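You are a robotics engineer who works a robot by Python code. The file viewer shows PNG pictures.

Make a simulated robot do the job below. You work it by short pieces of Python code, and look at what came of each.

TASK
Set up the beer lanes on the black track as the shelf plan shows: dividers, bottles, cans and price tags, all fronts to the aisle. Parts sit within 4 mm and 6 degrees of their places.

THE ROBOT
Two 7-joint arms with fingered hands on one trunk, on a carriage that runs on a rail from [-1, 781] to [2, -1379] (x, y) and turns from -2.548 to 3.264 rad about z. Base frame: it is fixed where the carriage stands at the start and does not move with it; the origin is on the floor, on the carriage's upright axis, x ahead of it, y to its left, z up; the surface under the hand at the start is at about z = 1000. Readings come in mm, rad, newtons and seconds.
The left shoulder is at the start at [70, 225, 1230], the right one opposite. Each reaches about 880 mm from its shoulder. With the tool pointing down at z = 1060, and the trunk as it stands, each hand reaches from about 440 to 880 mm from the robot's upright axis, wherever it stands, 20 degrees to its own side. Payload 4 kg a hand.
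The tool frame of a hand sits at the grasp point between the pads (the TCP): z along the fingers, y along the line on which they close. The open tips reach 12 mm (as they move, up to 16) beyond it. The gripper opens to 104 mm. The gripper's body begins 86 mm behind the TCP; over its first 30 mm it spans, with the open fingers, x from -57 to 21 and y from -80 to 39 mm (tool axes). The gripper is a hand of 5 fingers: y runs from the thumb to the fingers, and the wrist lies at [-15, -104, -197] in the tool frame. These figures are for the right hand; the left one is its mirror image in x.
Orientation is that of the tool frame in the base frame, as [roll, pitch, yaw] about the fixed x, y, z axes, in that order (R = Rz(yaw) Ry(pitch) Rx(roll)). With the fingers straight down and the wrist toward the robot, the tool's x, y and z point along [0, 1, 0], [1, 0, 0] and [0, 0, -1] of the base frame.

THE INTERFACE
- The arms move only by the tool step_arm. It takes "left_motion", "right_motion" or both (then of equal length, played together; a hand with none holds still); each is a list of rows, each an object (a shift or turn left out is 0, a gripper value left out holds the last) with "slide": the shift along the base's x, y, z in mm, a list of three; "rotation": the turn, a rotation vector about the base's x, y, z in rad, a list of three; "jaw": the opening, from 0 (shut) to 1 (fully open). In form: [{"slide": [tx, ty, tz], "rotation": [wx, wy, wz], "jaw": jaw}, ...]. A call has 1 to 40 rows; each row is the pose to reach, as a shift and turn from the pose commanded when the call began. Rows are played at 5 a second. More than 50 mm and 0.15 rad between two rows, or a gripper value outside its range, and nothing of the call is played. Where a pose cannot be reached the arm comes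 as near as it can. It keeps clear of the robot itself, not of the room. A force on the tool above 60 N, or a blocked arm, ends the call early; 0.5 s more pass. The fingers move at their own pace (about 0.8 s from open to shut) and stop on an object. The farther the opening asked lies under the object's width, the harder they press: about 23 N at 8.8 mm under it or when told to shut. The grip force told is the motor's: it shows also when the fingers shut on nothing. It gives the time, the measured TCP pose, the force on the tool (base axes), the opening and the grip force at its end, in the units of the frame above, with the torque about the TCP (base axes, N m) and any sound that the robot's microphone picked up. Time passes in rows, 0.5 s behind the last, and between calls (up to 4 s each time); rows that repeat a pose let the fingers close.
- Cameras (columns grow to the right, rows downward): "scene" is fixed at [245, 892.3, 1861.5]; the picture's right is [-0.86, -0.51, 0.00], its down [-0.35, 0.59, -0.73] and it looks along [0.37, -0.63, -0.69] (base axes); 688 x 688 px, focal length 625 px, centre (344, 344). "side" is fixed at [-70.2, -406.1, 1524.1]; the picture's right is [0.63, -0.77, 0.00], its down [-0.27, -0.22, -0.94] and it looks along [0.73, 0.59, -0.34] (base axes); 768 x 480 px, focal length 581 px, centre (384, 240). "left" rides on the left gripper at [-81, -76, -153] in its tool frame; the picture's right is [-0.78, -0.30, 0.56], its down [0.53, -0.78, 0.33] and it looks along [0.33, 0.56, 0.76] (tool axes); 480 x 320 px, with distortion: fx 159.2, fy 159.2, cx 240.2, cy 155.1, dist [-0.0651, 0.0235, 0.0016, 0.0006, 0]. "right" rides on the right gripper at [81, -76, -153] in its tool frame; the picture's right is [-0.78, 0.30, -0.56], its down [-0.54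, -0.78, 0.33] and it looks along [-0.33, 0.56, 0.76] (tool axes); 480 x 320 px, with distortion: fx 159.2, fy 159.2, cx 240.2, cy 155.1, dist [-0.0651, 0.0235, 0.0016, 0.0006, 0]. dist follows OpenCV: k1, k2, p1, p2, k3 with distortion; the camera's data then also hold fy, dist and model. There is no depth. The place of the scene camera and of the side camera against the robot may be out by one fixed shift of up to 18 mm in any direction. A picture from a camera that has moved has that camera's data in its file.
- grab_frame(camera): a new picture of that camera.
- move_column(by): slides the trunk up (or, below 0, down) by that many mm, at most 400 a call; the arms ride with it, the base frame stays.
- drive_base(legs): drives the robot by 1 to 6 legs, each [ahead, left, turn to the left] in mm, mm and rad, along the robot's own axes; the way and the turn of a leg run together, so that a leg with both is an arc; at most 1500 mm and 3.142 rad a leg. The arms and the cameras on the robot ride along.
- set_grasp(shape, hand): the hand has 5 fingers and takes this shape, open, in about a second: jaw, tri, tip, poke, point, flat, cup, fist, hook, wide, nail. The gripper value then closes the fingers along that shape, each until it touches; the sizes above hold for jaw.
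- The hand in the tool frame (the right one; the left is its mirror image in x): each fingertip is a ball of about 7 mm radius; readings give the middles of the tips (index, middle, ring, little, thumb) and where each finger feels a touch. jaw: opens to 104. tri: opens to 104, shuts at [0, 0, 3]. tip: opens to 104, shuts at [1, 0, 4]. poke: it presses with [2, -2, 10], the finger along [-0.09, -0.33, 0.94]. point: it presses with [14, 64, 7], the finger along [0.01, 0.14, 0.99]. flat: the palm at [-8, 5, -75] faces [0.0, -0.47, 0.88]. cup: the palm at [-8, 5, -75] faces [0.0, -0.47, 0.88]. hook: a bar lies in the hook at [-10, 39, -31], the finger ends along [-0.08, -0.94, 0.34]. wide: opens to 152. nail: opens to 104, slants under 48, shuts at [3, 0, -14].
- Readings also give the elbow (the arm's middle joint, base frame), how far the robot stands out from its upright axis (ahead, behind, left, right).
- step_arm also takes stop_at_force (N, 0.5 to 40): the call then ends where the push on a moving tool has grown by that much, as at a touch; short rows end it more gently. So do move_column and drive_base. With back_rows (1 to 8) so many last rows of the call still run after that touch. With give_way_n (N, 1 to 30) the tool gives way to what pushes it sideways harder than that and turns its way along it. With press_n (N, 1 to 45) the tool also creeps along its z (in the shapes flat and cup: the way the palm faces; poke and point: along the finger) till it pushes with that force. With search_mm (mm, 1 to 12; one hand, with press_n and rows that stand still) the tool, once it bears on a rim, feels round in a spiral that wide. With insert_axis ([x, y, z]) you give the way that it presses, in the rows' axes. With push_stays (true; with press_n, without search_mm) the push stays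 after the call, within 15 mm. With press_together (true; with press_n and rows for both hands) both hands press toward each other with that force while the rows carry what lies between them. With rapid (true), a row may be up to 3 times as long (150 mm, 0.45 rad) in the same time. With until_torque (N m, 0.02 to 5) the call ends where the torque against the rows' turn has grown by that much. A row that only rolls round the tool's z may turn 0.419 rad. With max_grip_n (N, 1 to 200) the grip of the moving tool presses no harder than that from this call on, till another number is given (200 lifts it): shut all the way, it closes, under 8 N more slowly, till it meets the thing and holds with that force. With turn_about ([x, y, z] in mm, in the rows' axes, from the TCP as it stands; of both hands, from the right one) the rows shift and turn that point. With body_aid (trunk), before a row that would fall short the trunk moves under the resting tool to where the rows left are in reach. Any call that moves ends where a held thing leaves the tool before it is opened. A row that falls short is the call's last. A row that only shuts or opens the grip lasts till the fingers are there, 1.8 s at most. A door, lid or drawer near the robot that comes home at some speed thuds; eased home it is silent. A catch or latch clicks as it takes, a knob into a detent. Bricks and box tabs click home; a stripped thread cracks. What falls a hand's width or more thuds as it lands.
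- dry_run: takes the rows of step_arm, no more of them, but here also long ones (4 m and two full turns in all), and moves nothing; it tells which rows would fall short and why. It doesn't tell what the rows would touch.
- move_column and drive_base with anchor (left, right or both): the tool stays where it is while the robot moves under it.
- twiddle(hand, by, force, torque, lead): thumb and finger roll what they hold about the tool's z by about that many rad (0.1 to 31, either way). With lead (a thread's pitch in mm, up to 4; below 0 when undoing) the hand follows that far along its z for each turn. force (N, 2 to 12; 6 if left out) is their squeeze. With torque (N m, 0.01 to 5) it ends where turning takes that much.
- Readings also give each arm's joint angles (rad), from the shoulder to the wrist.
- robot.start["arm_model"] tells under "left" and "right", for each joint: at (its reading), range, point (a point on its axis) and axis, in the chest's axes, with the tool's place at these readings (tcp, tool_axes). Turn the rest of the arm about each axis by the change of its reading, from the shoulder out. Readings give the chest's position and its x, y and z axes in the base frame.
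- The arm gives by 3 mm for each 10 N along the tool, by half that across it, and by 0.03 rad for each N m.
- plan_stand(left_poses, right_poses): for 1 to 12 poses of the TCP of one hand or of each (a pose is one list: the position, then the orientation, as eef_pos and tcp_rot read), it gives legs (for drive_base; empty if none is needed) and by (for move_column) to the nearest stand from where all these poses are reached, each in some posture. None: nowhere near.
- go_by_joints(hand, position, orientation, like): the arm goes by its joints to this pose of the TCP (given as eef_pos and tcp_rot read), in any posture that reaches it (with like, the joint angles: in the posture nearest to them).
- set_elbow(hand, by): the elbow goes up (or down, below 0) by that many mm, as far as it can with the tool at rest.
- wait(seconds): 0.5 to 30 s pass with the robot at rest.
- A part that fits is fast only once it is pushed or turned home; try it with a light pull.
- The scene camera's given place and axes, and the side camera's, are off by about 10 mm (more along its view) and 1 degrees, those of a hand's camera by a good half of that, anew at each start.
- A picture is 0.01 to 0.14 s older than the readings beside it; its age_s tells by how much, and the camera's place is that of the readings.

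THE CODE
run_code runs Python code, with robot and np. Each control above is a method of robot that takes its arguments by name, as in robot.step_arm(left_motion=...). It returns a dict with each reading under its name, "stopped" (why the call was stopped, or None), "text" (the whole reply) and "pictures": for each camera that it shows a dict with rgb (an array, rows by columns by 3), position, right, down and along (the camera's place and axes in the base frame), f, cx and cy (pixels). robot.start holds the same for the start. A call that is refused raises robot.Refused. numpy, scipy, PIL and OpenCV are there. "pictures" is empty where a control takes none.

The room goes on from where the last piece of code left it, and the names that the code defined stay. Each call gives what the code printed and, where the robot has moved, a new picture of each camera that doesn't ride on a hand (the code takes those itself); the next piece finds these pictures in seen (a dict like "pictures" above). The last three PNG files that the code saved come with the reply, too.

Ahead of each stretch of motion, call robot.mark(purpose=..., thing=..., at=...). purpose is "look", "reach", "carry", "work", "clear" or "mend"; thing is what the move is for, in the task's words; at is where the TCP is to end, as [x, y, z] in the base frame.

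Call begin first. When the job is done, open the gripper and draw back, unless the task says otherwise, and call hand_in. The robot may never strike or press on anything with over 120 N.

Request:
begin()

```text
The code runs in /workdir/runs/start0.
time: 0.0
left_eef_pos: [477.1, 520.3, 1236.0]
left_tcp_rot: [-3.141, 0.001, 1.57]
left_contact_force: [0.4, -0.4, 1.2]
left_ft_torque: [0.0, 0.04, -0.02]
left_width: 103.5
left_gripper_force: 0.0
left_shape: jaw
left_fingertips: [[-5.8, 57.9, 3.6], [11.2, 58.8, 4.7], [27.8, 60.1, 0.3], [42.7, 57.4, -19.5], [0.3, -58.8, 2.0]]
left_joint angles: [1.192, 1.429, -0.494, 1.646, 1.454, -1.635, 0.141]
left_elbow: [131.1, 560.3, 1222.2]
right_eef_pos: [521.7, -252.0, 1304.6]
right_tcp_rot: [3.141, 0.001, 1.57]
right_contact_force: [-1.2, 0.0, 0.7]
right_ft_torque: [-0.01, 0.0, 0.0]
right_width: 103.3
right_gripper_force: 0.2
right_shape: jaw
right_fingertips: [[6.0, 58.4, 3.2], [-10.8, 59.1, 3.4], [-29.1, 59.1, 0.3], [-43.4, 57.3, -19.2], [-0.2, -59.2, 1.5]]
right_joint angles: [1.719, 0.836, -0.867, 1.792, -1.838, 1.941, -2.353]
right_elbow: [304.9, -467.8, 1277.5]
trunk travel left (down, up): [-725.0, 215.0]
robot x, y, heading: [1.2, 2.6, -0.003]
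stands out: [598.0, 228.0, 1001.0, 1599.0]
chest position: [0.0, -0.8, 1230.4]
chest axes: [[1.0, 0.0, 0.0], [0.0, 1.0, 0.0], [0.0, 0.0, 1.0]]
at 0 s; pictures: scene, side
```

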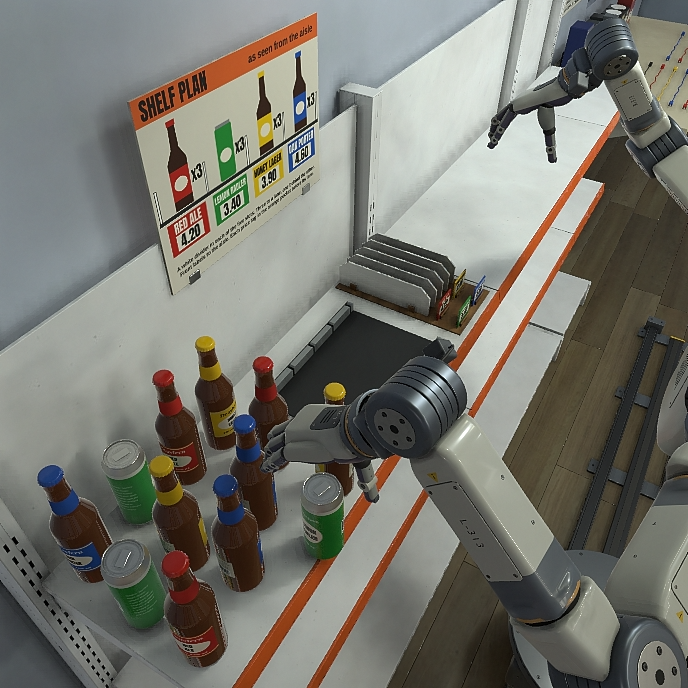

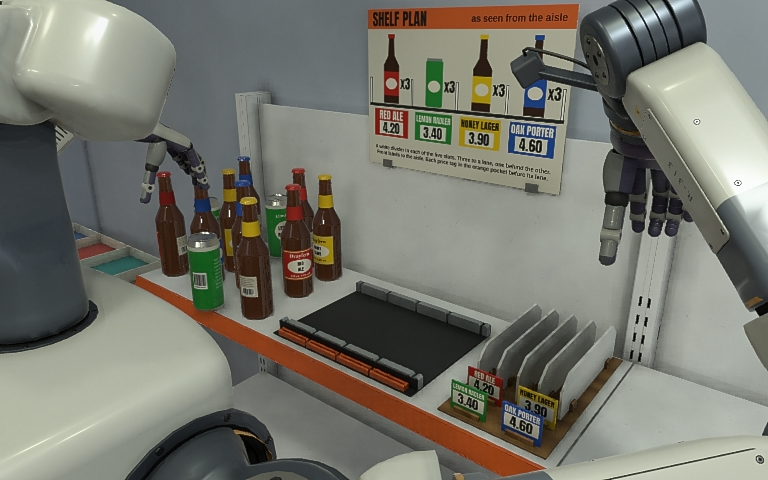

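```python
from PIL import Image
import cv2, json
print(robot.start.keys())
for k,v in robot.start['pictures'].items():
    print(k, {a:(b if a!='rgb' else b.shape) for a,b in v.items()})
def save(rgb,name,crop=None,s=1):
    im=Image.fromarray(np.asarray(rgb).astype(np.uint8))
    if crop: im=im.crop(crop)
    if s!=1: im=im.resize((int(im.width*s),int(im.height*s)),Image.LANCZOS)
    im.save(name)
P0={}
for c in ['scene','side','left','right']:
    r=robot.grab_frame(camera=c)
    print(c, r.keys())
    P0[c]=r['pictures'][c]
    print({a:(b if a!='rgb' else b.shape) for a,b in P0[c].items()})
save(P0['side']['rgb'],'a.png',(350,0,600,210),5)
save(P0['left']['rgb'],'b.png',None,2.5)
save(P0['right']['rgb'],'c.png',None,2.5)
print(robot.start['arm_model'])
```

```text
dict_keys(['stopped', 'text', 'time', 'left_eef_pos', 'left_tcp_rot', 'left_contact_force', 'left_ft_torque', 'left_width', 'left_gripper_force', 'left_shape', 'left_fingertips', 'left_joint angles', 'left_elbow', 'right_eef_pos', 'right_tcp_rot', 'right_contact_force', 'right_ft_torque', 'right_width', 'right_gripper_force', 'right_shape', 'right_fingertips', 'right_joint angles', 'right_elbow', 'trunk travel left (down, up)', 'robot x, y, heading', 'stands out', 'chest position', 'chest axes', 'pictures', 'arm_model'])
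scene {'position': array([ 245. ,  892.3, 1861.5]), 'right': array([-0.8596, -0.511 ,  0.    ]), 'down': array([-0.3502,  0.589 , -0.7283]), 'along': array([ 0.3722, -0.626 , -0.6853]), 'f': 624.8, 'cx': 344.0, 'cy': 344.0, 'age_s': 0.084, 'rgb': (688, 688, 3)}
right {'position': array([ 447.1, -170.6, 1456.4]), 'right': array([ 0.2962, -0.7755,  0.5575]), 'down': array([-0.7772, -0.535 , -0.3313]), 'along': array([ 0.5552, -0.3352, -0.7612]), 'f': 159.2, 'cx': 240.2, 'cy': 155.1, 'fy': 159.2, 'dist': array([-0.0651,  0.0235,  0.0016,  0.0006,  0.    ]), 'model': 'radial', 'age_s': 0.023, 'rgb': (320, 480, 3)}
left {'position': array([ 402.7,  439.6, 1386.4]), 'right': array([-0.2958, -0.7764, -0.5564]), 'down': array([-0.7771,  0.5344, -0.3325]), 'along': array([ 0.5555,  0.334 , -0.7615]), 'f': 159.2, 'cx': 240.2, 'cy': 155.1, 'fy': 159.2, 'dist': array([-0.0651,  0.0235,  0.0016,  0.0006,  0.    ]), 'model': 'radial', 'age_s': 0.032, 'rgb': (320, 480, 3)}
side {'position': array([ -70.2, -406.1, 1524.1]), 'right': array([ 0.6321, -0.7749,  0.    ]), 'down': array([-0.2653, -0.2164, -0.9396]), 'along': array([ 0.7281,  0.5939, -0.3423]), 'f': 581.1, 'cx': 384.0, 'cy': 240.0, 'age_s': 0.072, 'rgb': (480, 768, 3)}
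scene dict_keys(['stopped', 'text', 'taken', 'pictures'])
{'position': array([ 245. ,  892.3, 1861.5]), 'right': array([-0.8596, -0.511 ,  0.    ]), 'down': array([-0.3502,  0.589 , -0.7283]), 'along': array([ 0.3722, -0.626 , -0.6853]), 'f': 624.8, 'cx': 344.0, 'cy': 344.0, 'age_s': 0.084, 'rgb': (688, 688, 3)}
side dict_keys(['stopped', 'text', 'taken', 'pictures'])
{'position': array([ -70.2, -406.1, 1524.1]), 'right': array([ 0.6321, -0.7749,  0.    ]), 'down': array([-0.2653, -0.2164, -0.9396]), 'along': array([ 0.7281,  0.5939, -0.3423]), 'f': 581.1, 'cx': 384.0, 'cy': 240.0, 'age_s': 0.072, 'rgb': (480, 768, 3)}
left dict_keys(['stopped', 'text', 'taken', 'pictures'])
{'position': array([ 402.7,  439.6, 1386.4]), 'right': array([-0.2958, -0.7764, -0.5564]), 'down': array([-0.7771,  0.5344, -0.3325]), 'along': array([ 0.5555,  0.334 , -0.7615]), 'f': 159.2, 'cx': 240.2, 'cy': 155.1, 'fy': 159.2, 'dist': array([-0.0651,  0.0235,  0.0016,  0.0006,  0.    ]), 'model': 'radial', 'age_s': 0.032, 'rgb': (320, 480, 3)}
right dict_keys(['stopped', 'text', 'taken', 'pictures'])
{'position': array([ 447.1, -170.6, 1456.4]), 'right': array([ 0.2962, -0.7755,  0.5575]), 'down': array([-0.7772, -0.535 , -0.3313]), 'along': array([ 0.5552, -0.3352, -0.7612]), 'f': 159.2, 'cx': 240.2, 'cy': 155.1, 'fy': 159.2, 'dist': array([-0.0651,  0.0235,  0.0016,  0.0006,  0.    ]), 'model': 'radial', 'age_s': 0.023, 'rgb': (320, 480, 3)}
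{'left': {'at': [1.19154, 1.42908, -0.49463, 1.64585, 1.45421, -1.63502, 0.14207], 'range': [[-1.15192, 2.96706], [-0.40143, 2.56563], [-2.56563, 2.56563], [0.03491, 2.51327], [-2.86234, 2.86234], [-2.00713, 2.00713], [-3.00197, 3.00197]], 'point': [[70.0, 155.0, 0.0], [70.0, 225.0, 0.0], [83.3, 326.0, -5.3], [129.8, 560.2, -4.9], [210.4, 565.4, 61.2], [373.7, 534.7, 201.7], [406.8, 534.7, 157.8]], 'axis': [[0.0, -1.0, 0.0], [0.3701, 0.0, 0.929], [-0.1312, -0.99, 0.0523], [0.6338, -0.1243, -0.7635], [-0.7503, 0.1412, -0.6458], [-0.113, -0.9899, -0.0851], [-0.6018, 0.0001, 0.7987]], 'slides': [False, False, False, False, False, False, False], 'tcp': [478.1, 519.7, 4.4], 'tool_axes': [[-0.0001, 1.0, -0.0002], [1.0, 0.0001, 0.0], [0.0, -0.0002, -1.0]]}, 'right': {'at': [1.7188, 0.83566, -0.8676, 1.79263, -1.83801, 1.94011, -2.35201], 'range': [[-1.15192, 2.96706], [-0.40143, 2.56563], [-2.56563, 2.56563], [0.03491, 2.51327], [-2.86234, 2.86234], [-2.00713, 2.00713], [-3.00197, 3.00197]], 'point': [[70.0, -155.0, 0.0], [70.0, -225.0, 0.0], [137.6, -300.7, 10.1], [304.8, -467.0, 48.1], [351.2, -411.4, 123.2], [418.0, -267.3, 271.9], [451.1, -267.2, 228.0]], 'axis': [[0.0, -1.0, 0.0], [0.1474, 0.0, -0.9891], [0.6633, -0.7418, 0.0989], [-0.5869, -0.4337, 0.6838], [0.3069, 0.6623, 0.6835], [-0.5677, 0.7038, -0.427], [0.6015, 0.0006, -0.7988]], 'slides': [False, False, False, False, False, False, False], 'tcp': [522.3, -252.2, 74.6], 'tool_axes': [[-0.0007, 1.0, 0.0002], [1.0, 0.0007, -0.0004], [-0.0004, 0.0002, -1.0]]}}
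at 0 s; pictures: a.png, b.png, c.png
```

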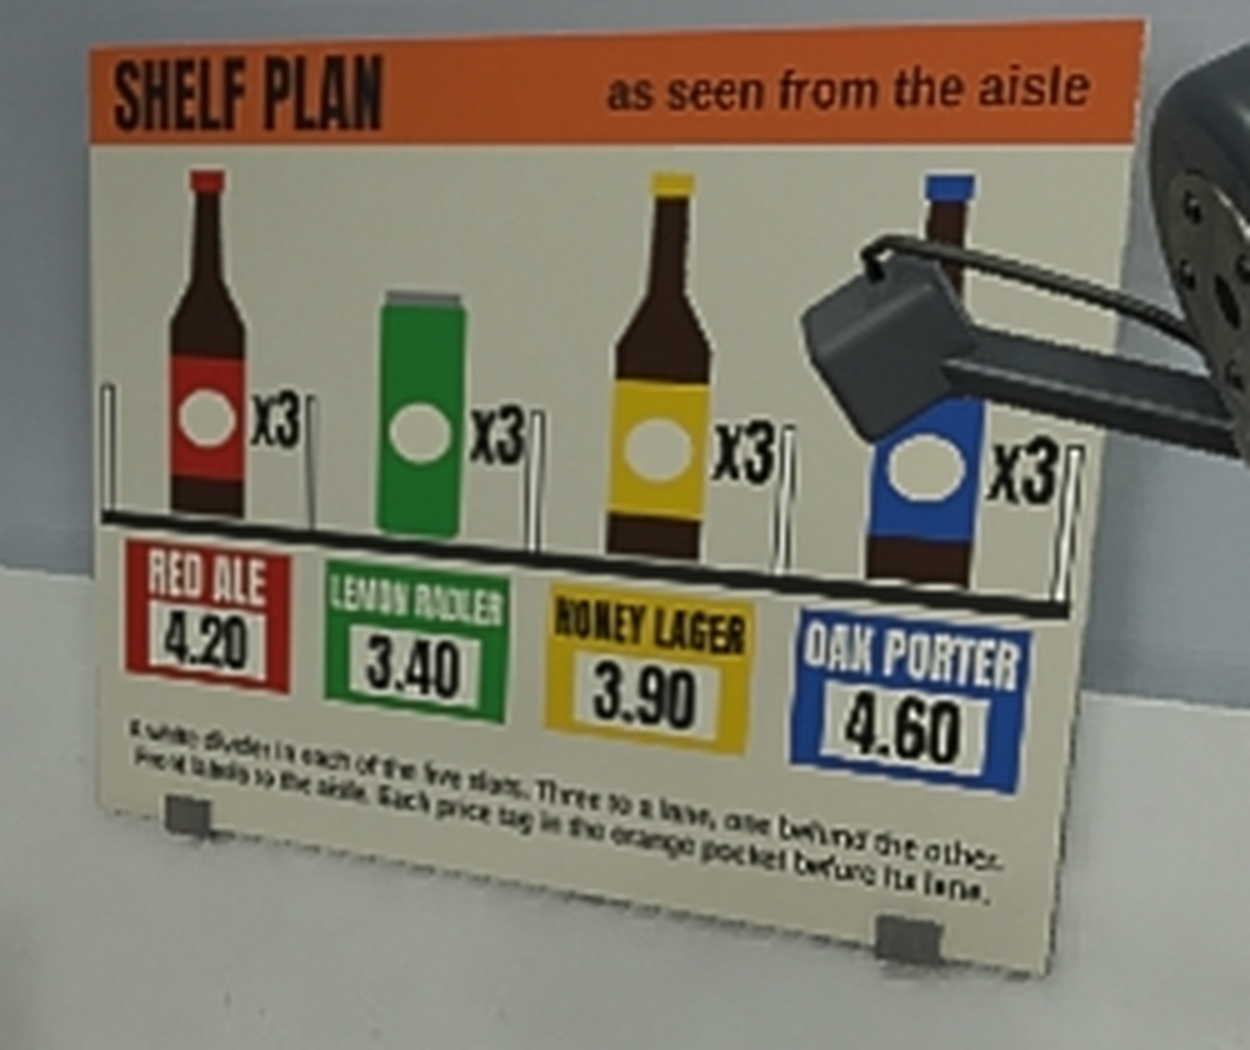

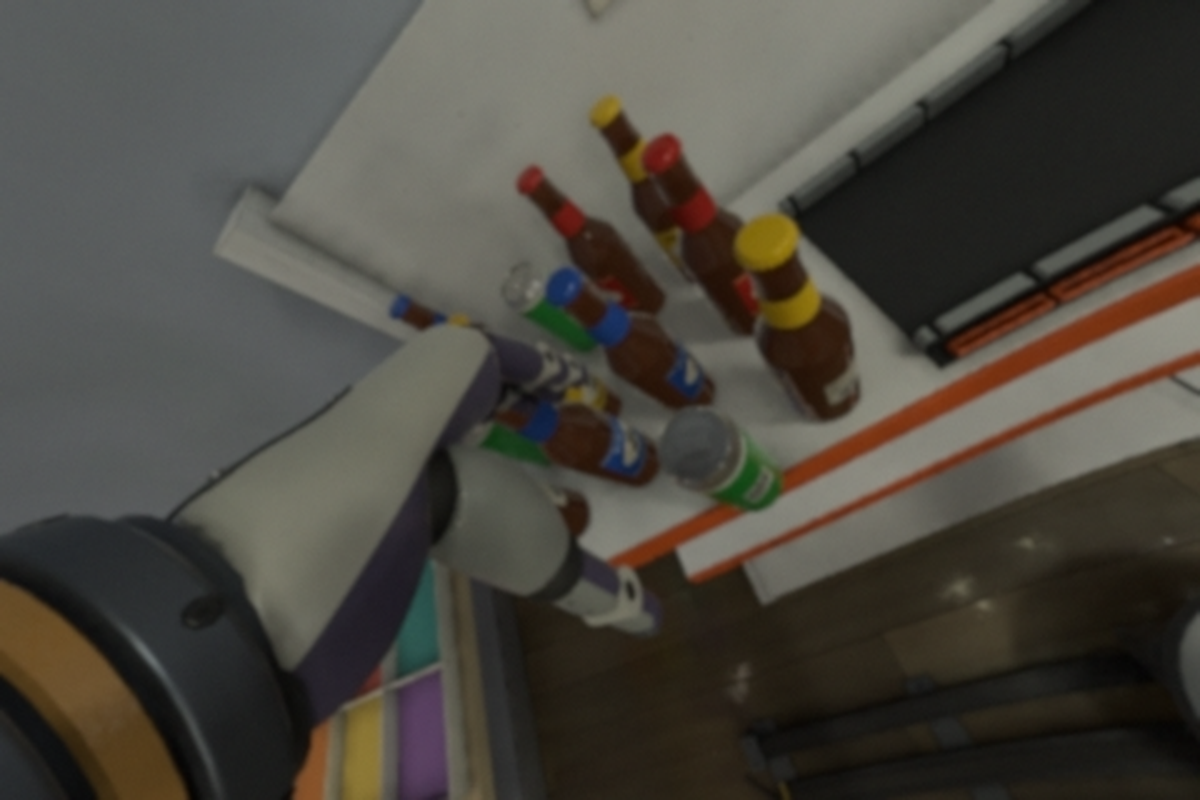

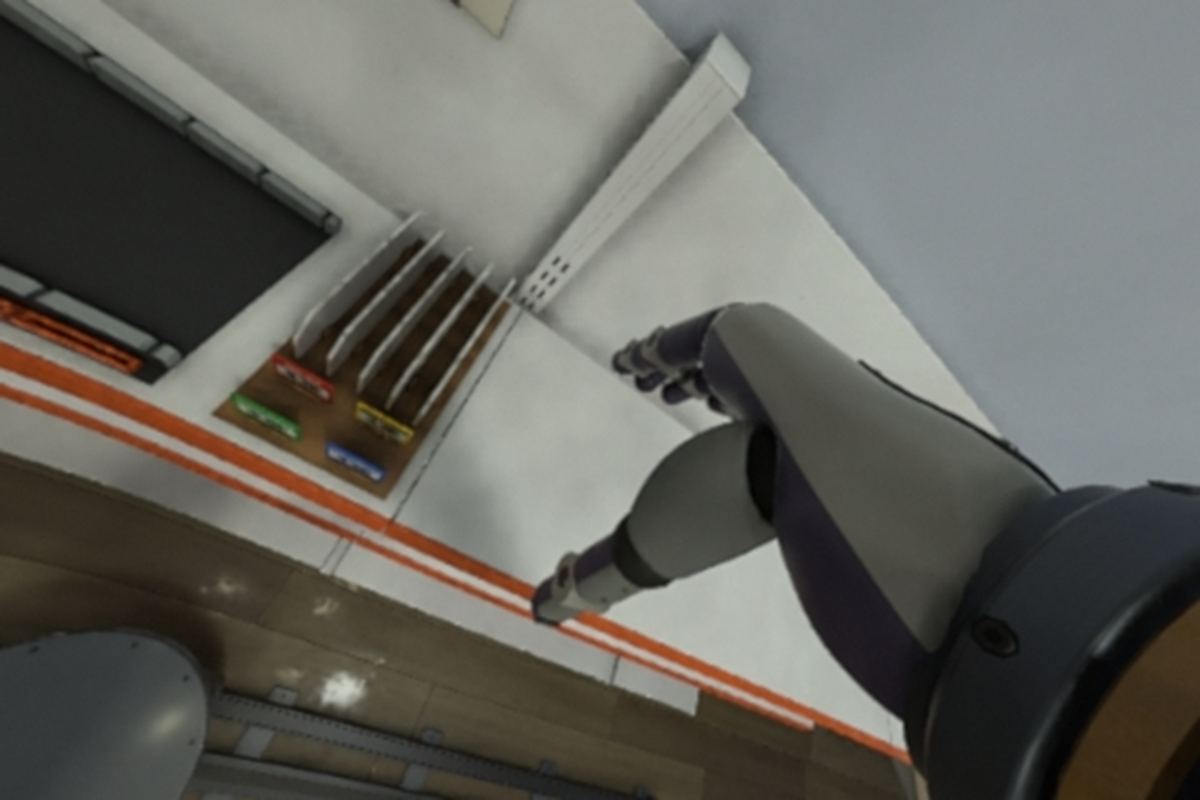

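```python
save(P0['side']['rgb'],'a.png',(260,265,510,415),6)
save(P0['side']['rgb'],'b.png',(425,290,645,470),6)
save(P0['side']['rgb'],'c.png',(130,140,360,330),6)
```

```text
at 0 s; pictures: a.png, b.png, c.png
```

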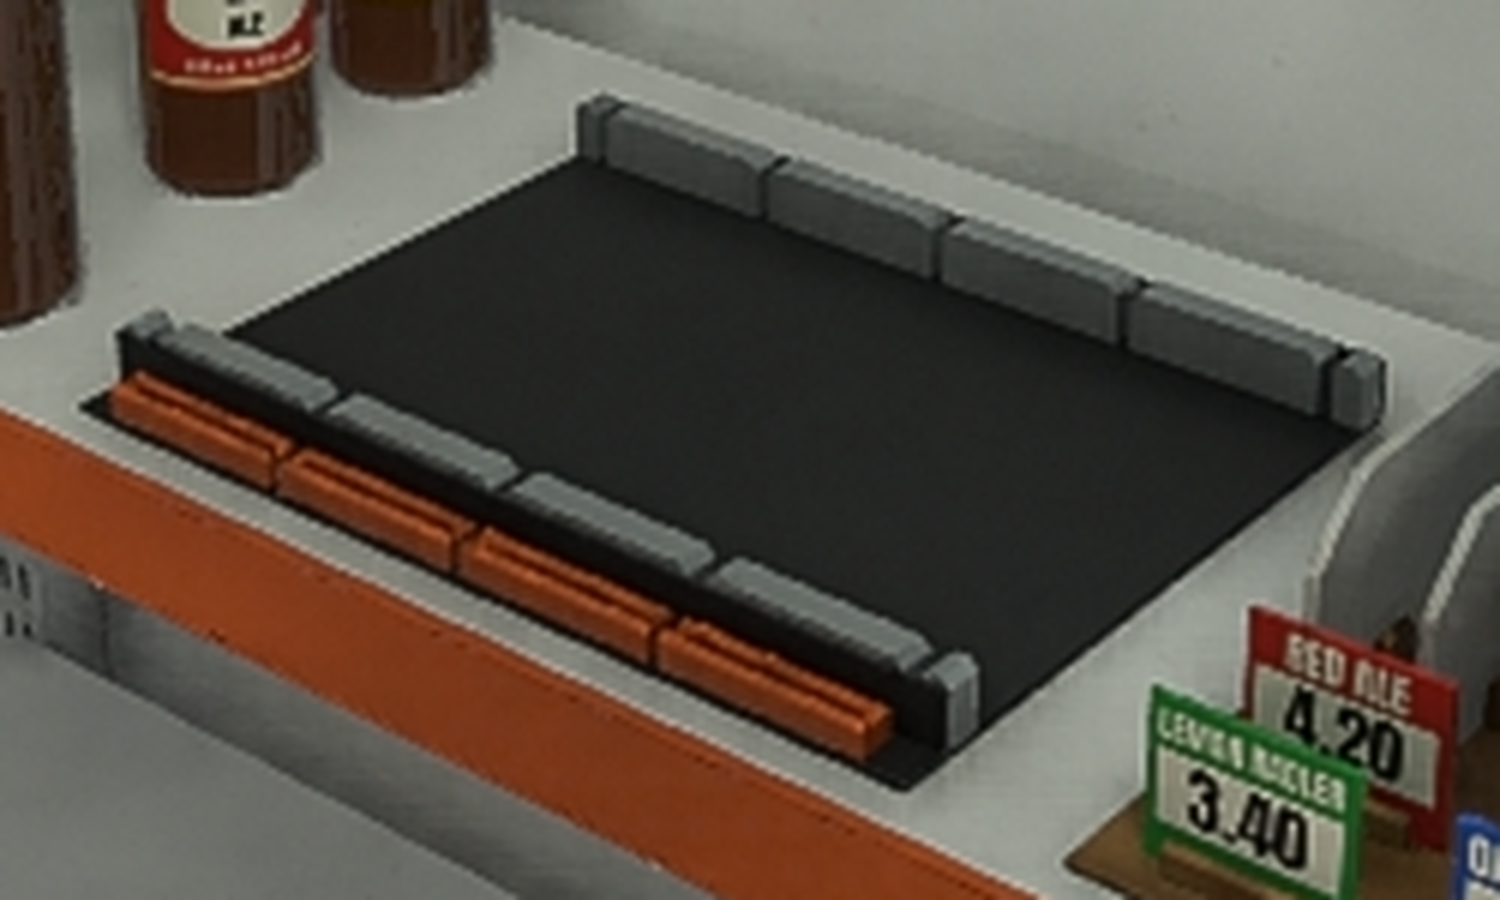

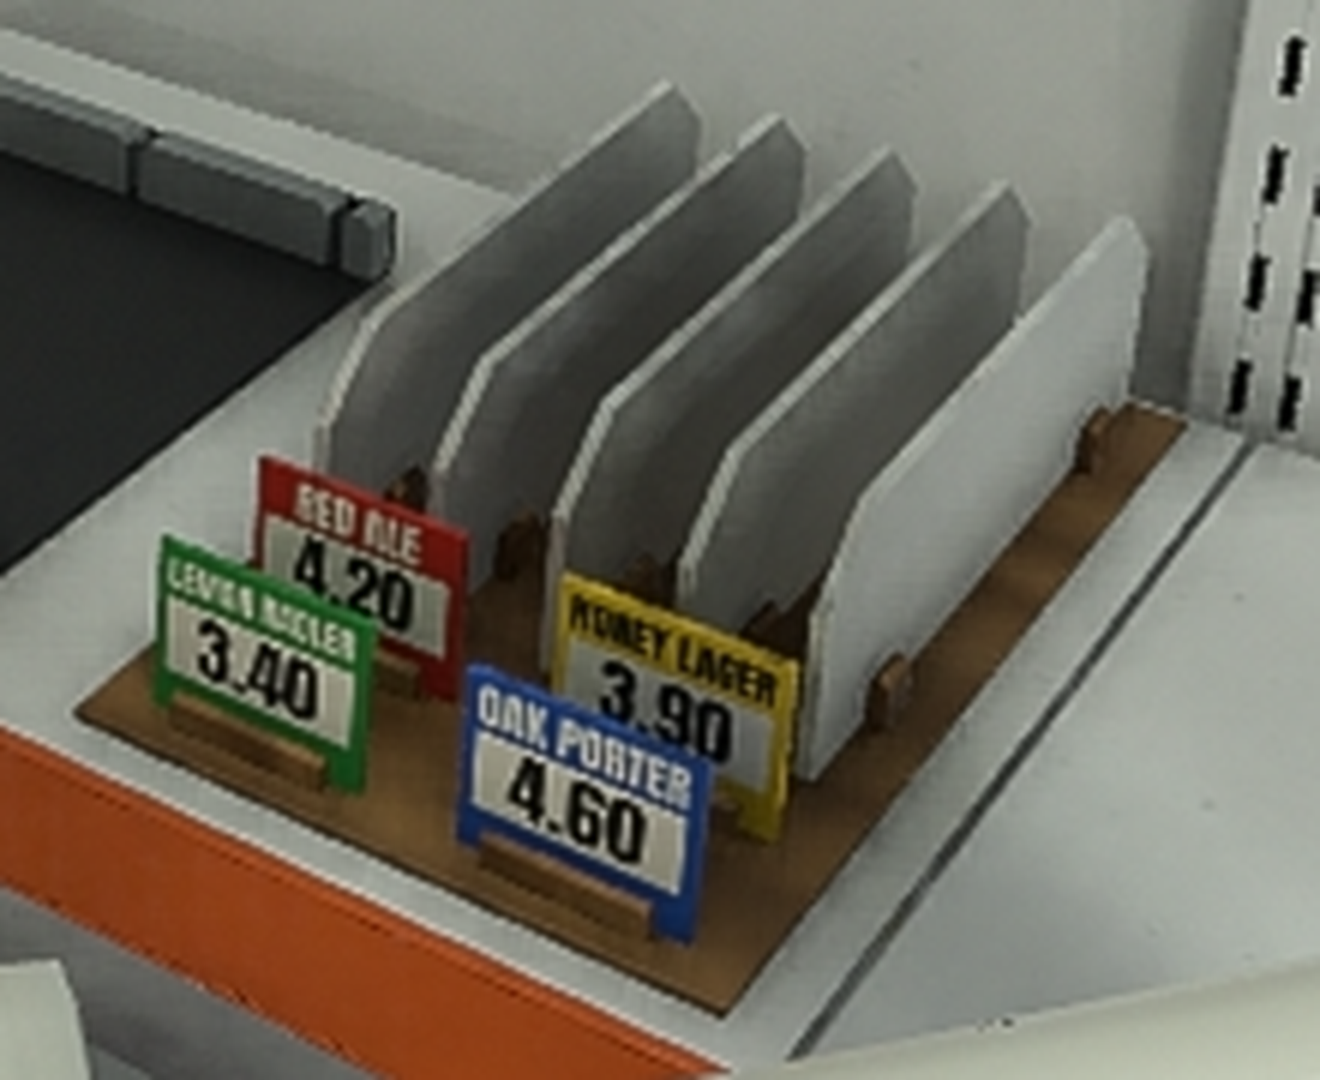

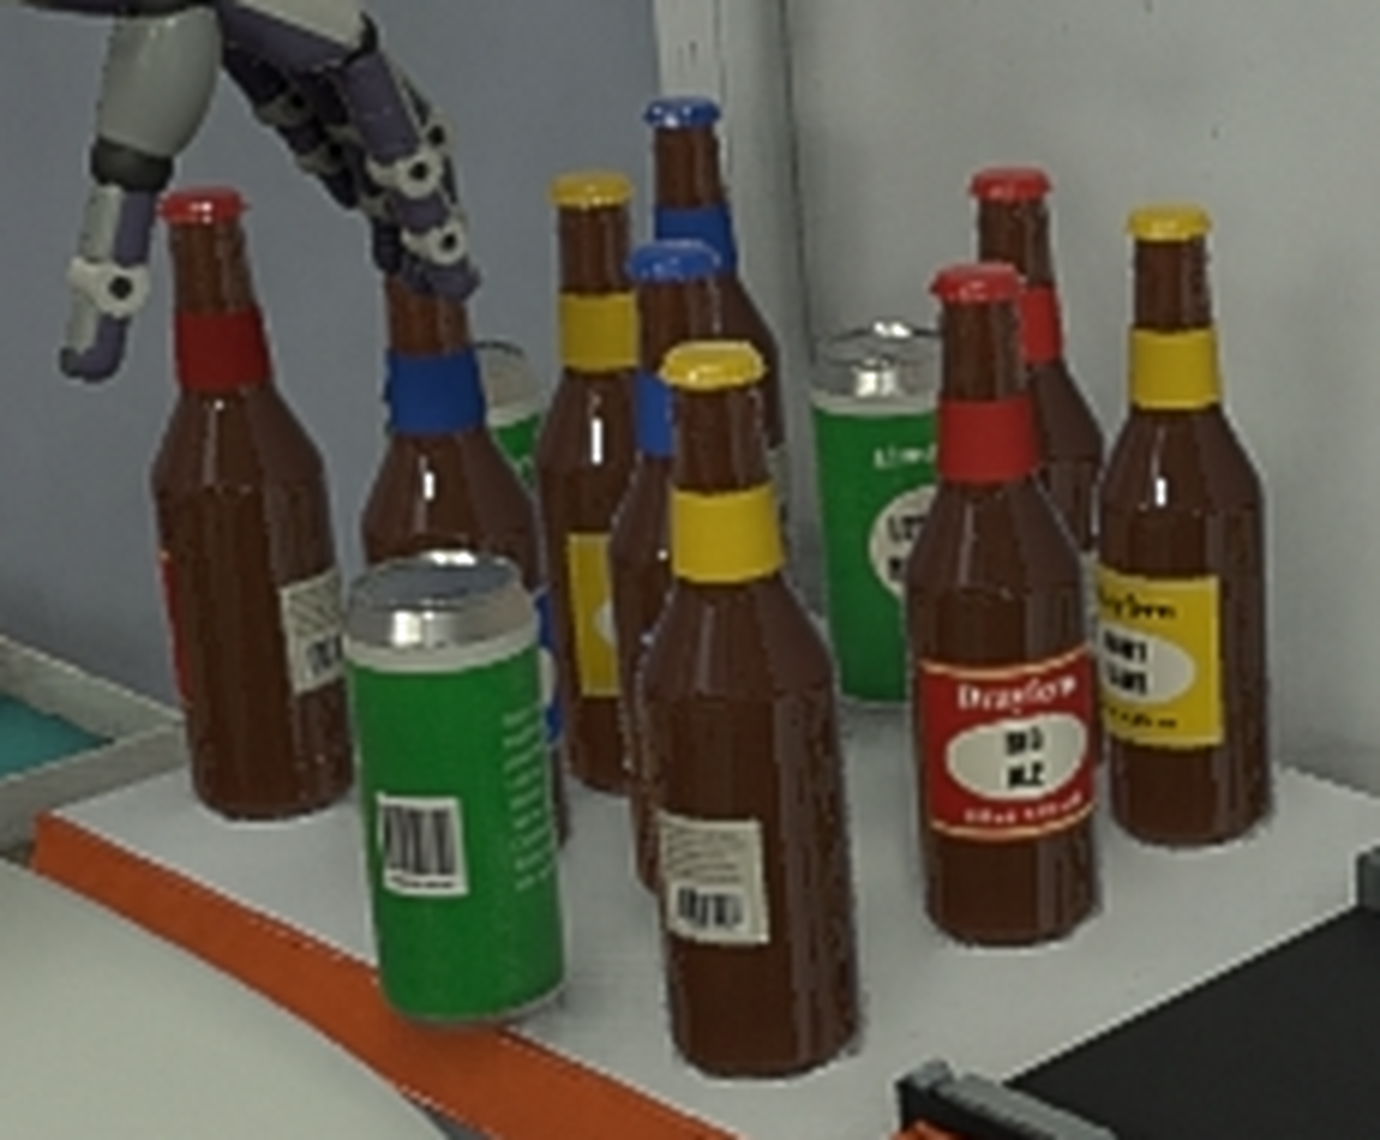

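```python
save(P0['scene']['rgb'],'a.png',(260,215,510,425),6)
save(P0['scene']['rgb'],'b.png',(20,320,380,680),4)
save(P0['scene']['rgb'],'c.png',(120,0,330,300),4)
```

```text
at 0 s; pictures: a.png, b.png, c.png
```

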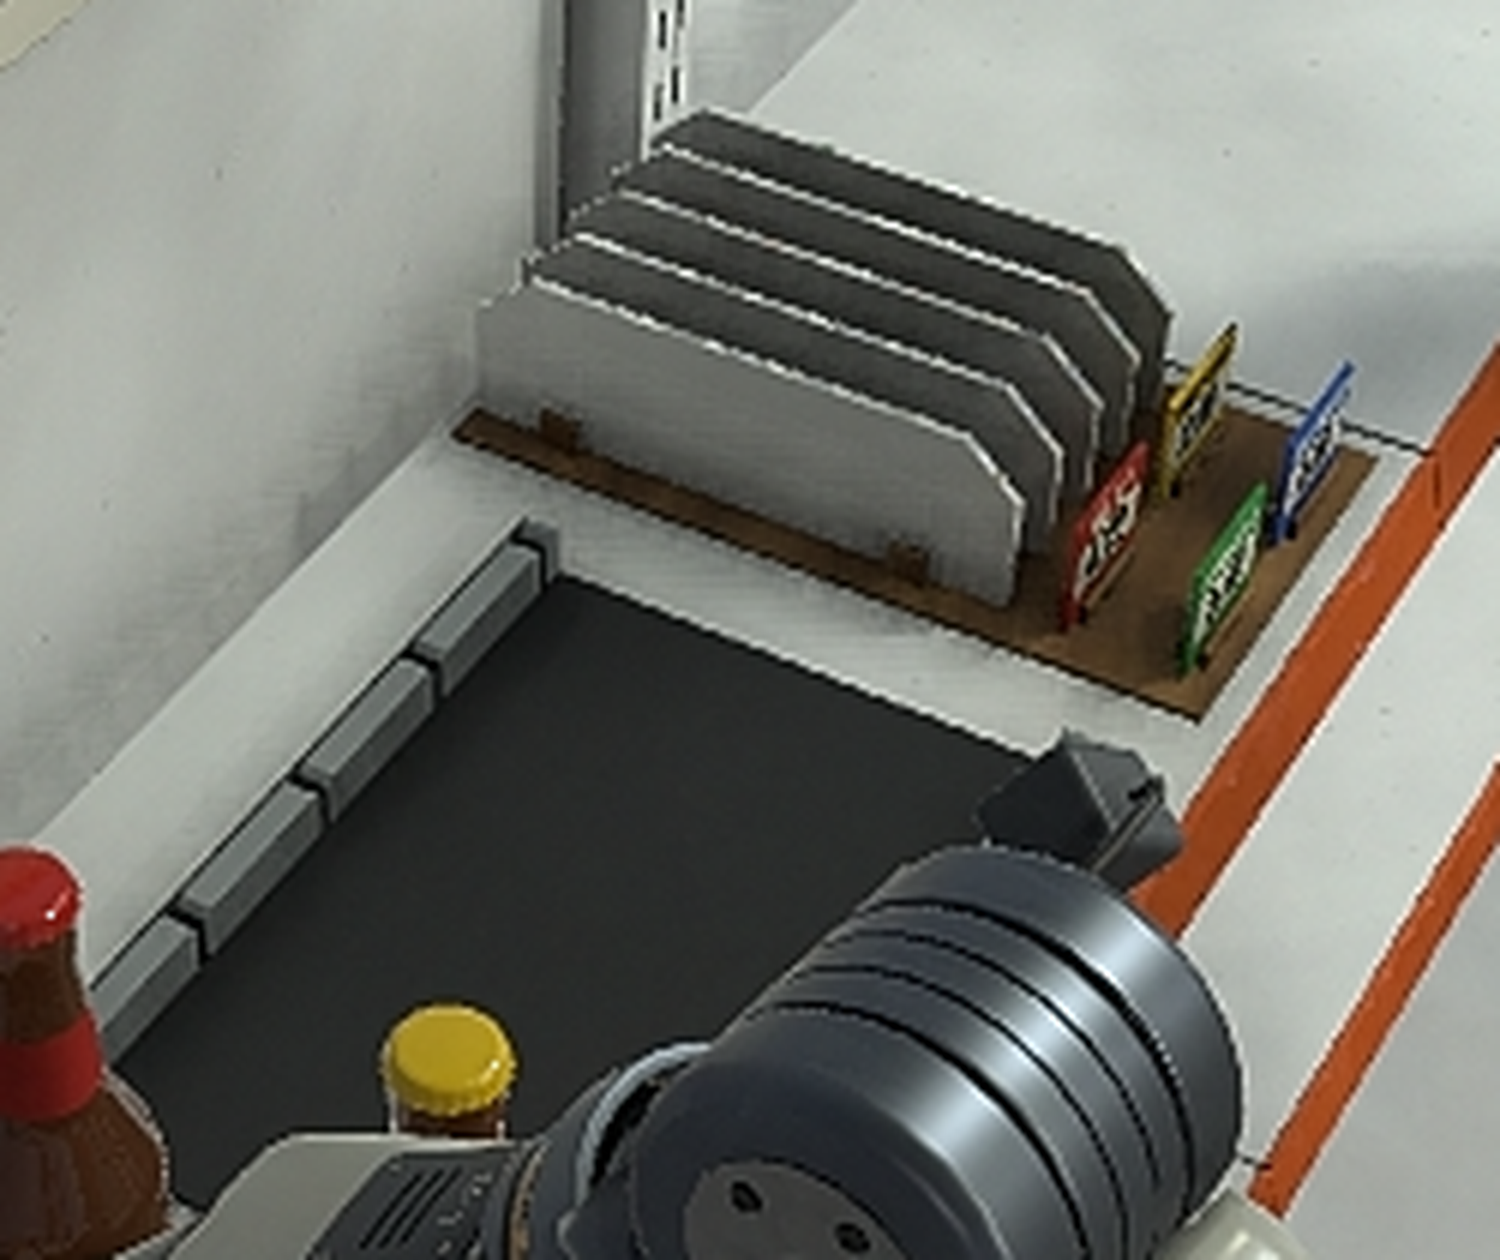

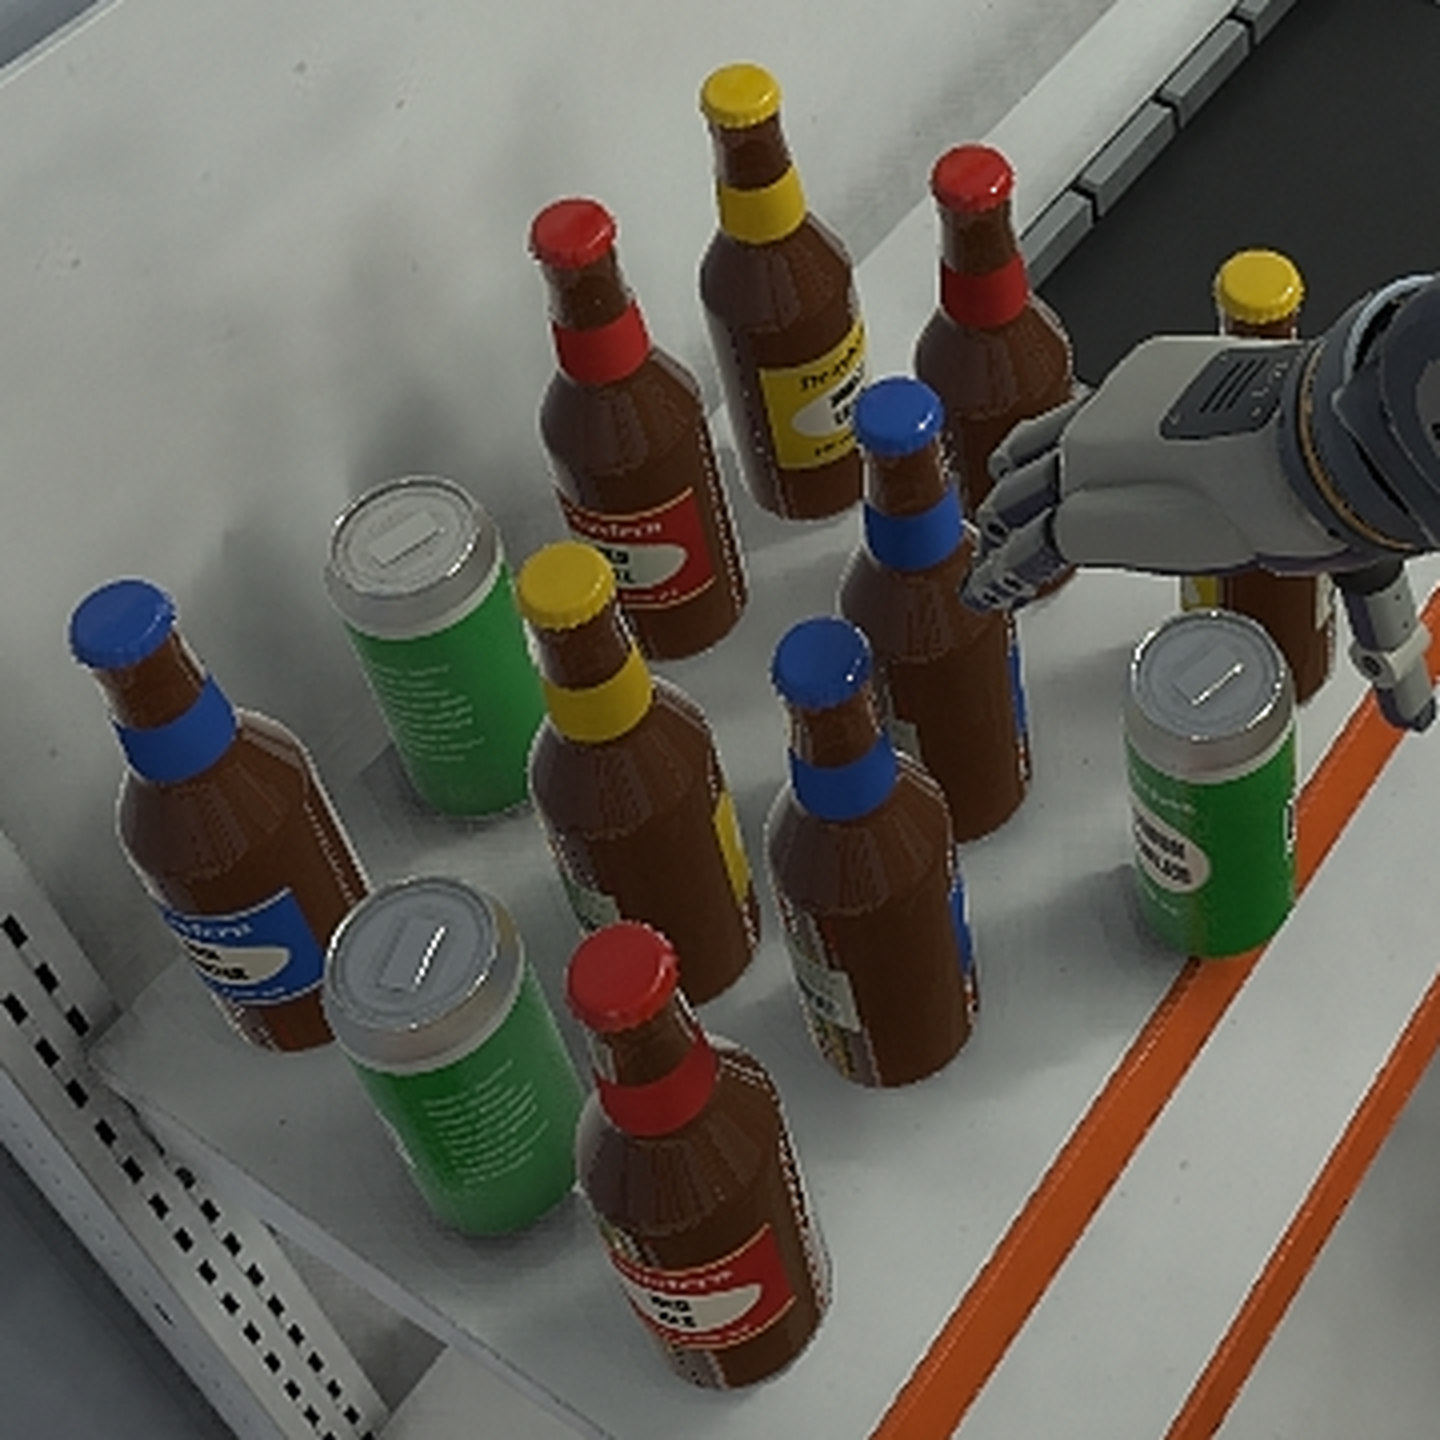

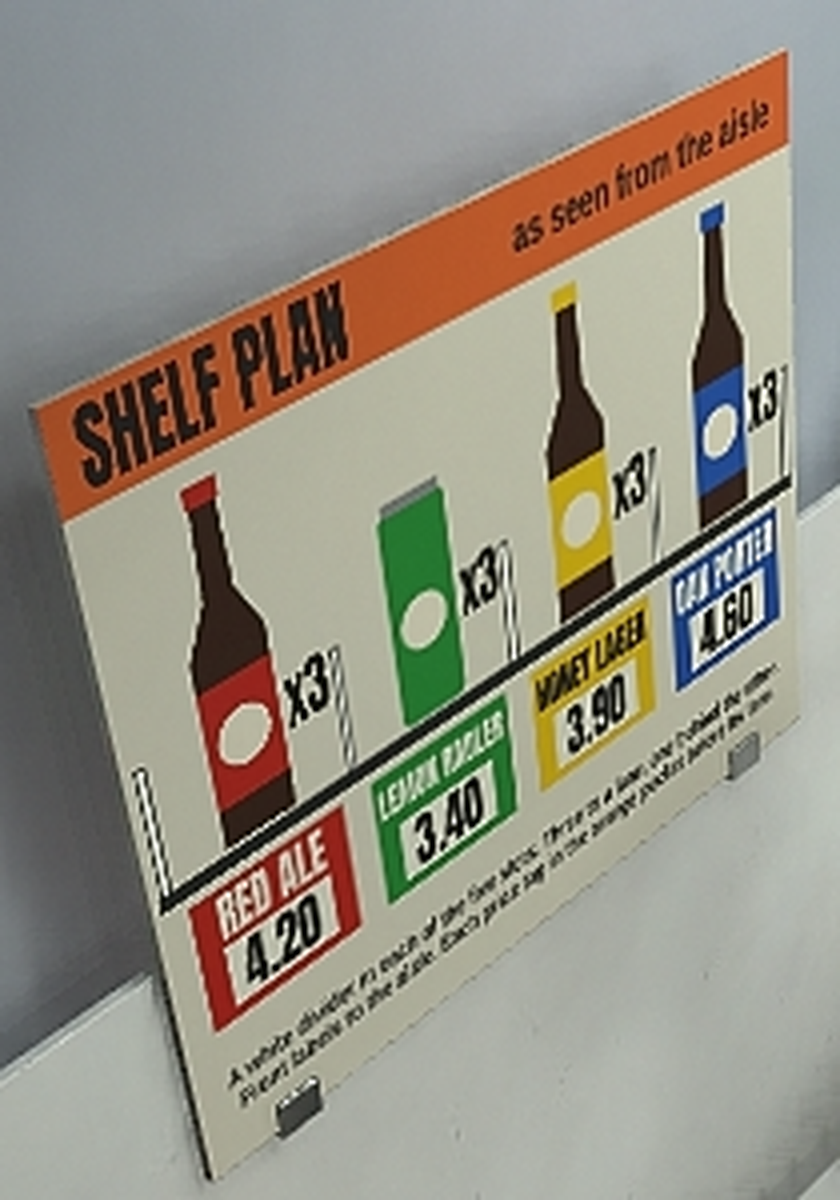

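```python
from scipy.spatial.transform import Rotation as Rot
from scipy.optimize import least_squares
from PIL import ImageDraw
np.set_printoptions(precision=1,suppress=True,linewidth=160)
def camR(c): return np.array([c['right'],c['down'],c['along']],float)
def proj(c,X):
    X=np.atleast_2d(np.asarray(X,float))
    q=(X-c['position'])@camR(c).T
    x=q[:,0]/q[:,2]; y=q[:,1]/q[:,2]
    if 'dist' in c:
        k1,k2,p1,p2,k3=c['dist']; r2=x*x+y*y
        d=1+k1*r2+k2*r2*r2+k3*r2**3
        x,y=x*d+2*p1*x*y+p2*(r2+2*x*x), y*d+p1*(r2+2*y*y)+2*p2*x*y
    return np.stack([c['f']*x+c['cx'],c.get('fy',c['f'])*y+c['cy']],1)
def ray(c,uv):
    xd=(uv[0]-c['cx'])/c['f']; yd=(uv[1]-c['cy'])/c.get('fy',c['f'])
    x,y=xd,yd
    if 'dist' in c:
        k1,k2,p1,p2,k3=c['dist']
        for i in range(40):
            r2=x*x+y*y; d=1+k1*r2+k2*r2*r2+k3*r2**3
            x,y=(xd-(2*p1*x*y+p2*(r2+2*x*x)))/d,(yd-(p1*(r2+2*y*y)+2*p2*x*y))/d
    v=np.array([x,y,1.])@camR(c)
    return v/np.linalg.norm(v)
def onplane(c,uv,val,ax=2):
    d=ray(c,uv); p=np.asarray(c['position'],float)
    return p+d*(val-p[ax])/d[ax]
def tri(obs):
    A=np.zeros((3,3));b=np.zeros(3)
    for c,uv in obs:
        d=ray(c,uv);M=np.eye(3)-np.outer(d,d);A+=M;b+=M@c['position']
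    X=np.linalg.solve(A,b)
    return X,[np.round(proj(c,X)[0]-uv,1) for c,uv in obs]
def zoom(c,name,crop,s,pts=None,grid=10,gain=1.0,gamma=1.0,lines=None):
    rgb=c['rgb'] if isinstance(c,dict) else c
    a=np.clip(255*(np.asarray(rgb,float)/255*gain)**gamma,0,255).astype(np.uint8)
    im=Image.fromarray(a).crop(crop); im=im.resize((int(im.width*s),int(im.height*s)),Image.BICUBIC)
    d=ImageDraw.Draw(im)
    if grid:
        for u in range((crop[0]//grid+1)*grid,crop[2],grid):
            x=(u-crop[0])*s; d.line([x,0,x,8],fill=(0,255,255)); d.text((x+2,8),str(u),fill=(0,255,255))
        for v in range((crop[1]//grid+1)*grid,crop[3],grid):
            y=(v-crop[1])*s; d.line([0,y,8,y],fill=(0,255,255)); d.text((10,y-5),str(v),fill=(0,255,255))
    if pts is not None:
        for p in np.atleast_2d(pts):
            x=(p[0]-crop[0])*s;y=(p[1]-crop[1])*s
            d.line([x-4,y,x+4,y],fill=(255,0,255)); d.line([x,y-4,x,y+4],fill=(255,0,255))
    if lines is not None:
        for L in lines:
            d.line([((p[0]-crop[0])*s,(p[1]-crop[1])*s) for p in L],fill=(0,255,255))
    if name: im.save(name)
    return im
S,D,L0,R0=P0['scene'],P0['side'],P0['left'],P0['right']
def z2(o,s,u,v): return np.array([o[0]+u/s,o[1]+v/s])
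sd1=lambda u,v:z2((260,265),6,u,v); sd2=lambda u,v:z2((425,290),6,u,v); sd3=lambda u,v:z2((130,140),6,u,v)
sc1=lambda u,v:z2((260,215),6,u,v); sc2=lambda u,v:z2((20,320),4,u,v); h=lambda u,v:z2((0,0),2.5,u,v)
print('tray FL',tri([(D,sd2(76,712)),(S,sc1(1200,720)),(R0,h(213,413))]))
print('tray FR',tri([(D,sd2(724,1016)),(S,sc1(1378,459)),(R0,h(384,498))]))
print('div1 top front',tri([(D,sd2(375,318)),(S,sc1(965,432))]))
print('div1 top back',tri([(D,sd2(668,84)),(S,sc1(530,281))]))
print('div5 top front',tri([(D,sd2(858,497)),(S,sc1(1120,248))]))
print('div5 top back',tri([(D,sd2(1120,218)),(S,sc1(705,108))]))
for n,uv in dict(FL=sd1(80,407),FR=sd1(905,792),BR=sd1(1380,425),BL=sd1(578,157)).items(): print(n,onplane(D,uv,1002))
print('yellow cap',tri([(D,sd3(713,358)),(S,sc2(1260,280)),(L0,h(766,238))]))
print('red cap',tri([(D,sd3(977,275)),(S,sc2(973,172)),(L0,h(662,150))]))
print('yellow cap',tri([(D,sd3(1170,215)),(S,sc2(740,90)),(L0,h(605,108))]))
print('red cap',tri([(D,sd3(1010,178)),(S,sc2(572,227)),(L0,h(529,179))]))
print('blue cap',tri([(D,sd3(675,252)),(S,sc2(898,410)),(L0,h(562,285))]))
print('blue cap',tri([(D,sd3(682,106)),(S,sc2(122,618)),(L0,h(400,305))]))
print('can',tri([(D,sd3(437,585)),(S,sc2(1208,675)),(L0,h(695,445))]))
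```

```text
tray FL (array([ 517. ,  -28. , 1012.2]), [array([1.2, 2.3]), array([ 1.3, -0.3]), array([-1.1, -2.2])])
tray FR (array([ 515.9, -189.8, 1013.6]), [array([-0.2,  1.4]), array([ 1.5, -0.2]), array([ 0.2, -1.8])])
div1 top front (array([ 620.7,  -42.9, 1081.6]), [array([ 0.2, -0.3]), array([0. , 0.2])])
div1 top back (array([ 789.4,  -41.8, 1081.8]), [array([ 0.3, -0.4]), array([0.1, 0.4])])
div5 top front (array([ 619.8, -168.3, 1081.2]), [array([ 0. , -0.1]), array([-0. ,  0.1])])
div5 top back (array([ 788.8, -169.5, 1082.4]), [array([ 0.2, -0.2]), array([0. , 0.2])])
FL [ 529.2  343.4 1002. ]
FR [ 530.2   31.5 1002. ]
BR [ 769.4   31.6 1002. ]
BL [ 758.5  345.3 1002. ]
yellow cap (array([ 543. ,  404.4, 1234.9]), [array([-0.9,  2.8]), array([4. , 1.8]), array([-5.9, -6.6])])
red cap (array([ 657.2,  412.5, 1233.5]), [array([0.2, 3.6]), array([3.6, 2.5]), array([-5.3, -5.4])])
yellow cap (array([ 756.1,  422.4, 1232.8]), [array([0.7, 3.4]), array([3., 3.]), array([-4.6, -4.6])])
red cap (array([ 760.7,  506.6, 1232.3]), [array([0.8, 3.3]), array([3.1, 3.7]), array([-4.6, -4.2])])
blue cap (array([ 614.7,  512.2, 1233.3]), [array([-0.1,  3.5]), array([3.7, 2.2]), array([-5.3, -4.7])])
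blue cap (array([ 765.3,  696.3, 1231.7]), [array([1.3, 3.3]), array([3.5, 4. ]), array([-4.6, -2.6])])
can (array([ 504.3,  499.4, 1154.6]), [array([-0.6,  1.9]), array([5.3, 0.8]), array([-4.8, -4. ])])
at 0 s; pictures: none, as the robot has not moved
```

```python
def pose(r,hand):
    return np.array(r[hand+'_eef_pos'],float), Rot.from_euler('xyz',r[hand+'_tcp_rot']).as_matrix()
st=robot.start
print(st['left_eef_pos'],st['left_tcp_rot'],type(st['left_tcp_rot']), repr(L0['position']), L0['right'].tolist())
def tips(r,hand):
    p,R=pose(r,hand); return p+np.array(r[hand+'_fingertips'])@R.T
TL,TR=tips(st,'left'),tips(st,'right')
def tile(ims,name,cols=2):
    w=max(i.width for i in ims);hh=max(i.height for i in ims)
    rows=(len(ims)+cols-1)//cols
    o=Image.new('RGB',(w*cols,hh*rows))
    for k,i in enumerate(ims): o.paste(i,((k%cols)*w,(k//cols)*hh))
    o.save(name)
tile([zoom(D,None,(130,140,220,215),8,proj(D,TL),gamma=.7),zoom(D,None,(590,200,700,275),7,proj(D,TR),gamma=.7),
      zoom(S,None,(250,425,390,510),5.5,proj(S,TL),gamma=.7),zoom(S,None,(475,100,570,175),8,proj(S,TR),gamma=.7)],'a.png')
tile([zoom(L0,None,(190,120,290,270),7,proj(L0,TL),gamma=.7),zoom(R0,None,(200,120,300,270),7,proj(R0,TR),gamma=.7)],'b.png')
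print(proj(D,TL),proj(D,TR),proj(S,TL),proj(S,TR))
```

```text
[477.1, 520.3, 1236.0] [-3.141, 0.001, 1.57] <class 'list'> array([ 402.7,  439.6, 1386.4]) [-0.2958, -0.7764, -0.5564]
[[207.2 194.2]
 [202.3 193.2]
 [197.5 189.3]
 [190.6 178.3]
 [147.4 206.7]] [[642.7 241.9]
 [658.8 245.2]
 [677.3 246.3]
 [694.8 232.3]
 [611.7 274.6]] [[298.7 452. ]
 [290.4 461.9]
 [281.5 469. ]
 [274.9 469.1]
 [379.2 496.4]] [[494.2 149.6]
 [497.  146.2]
 [500.5 141.2]
 [505.7 129.2]
 [554.6 162.1]]
at 0 s; pictures: a.png, b.png
```

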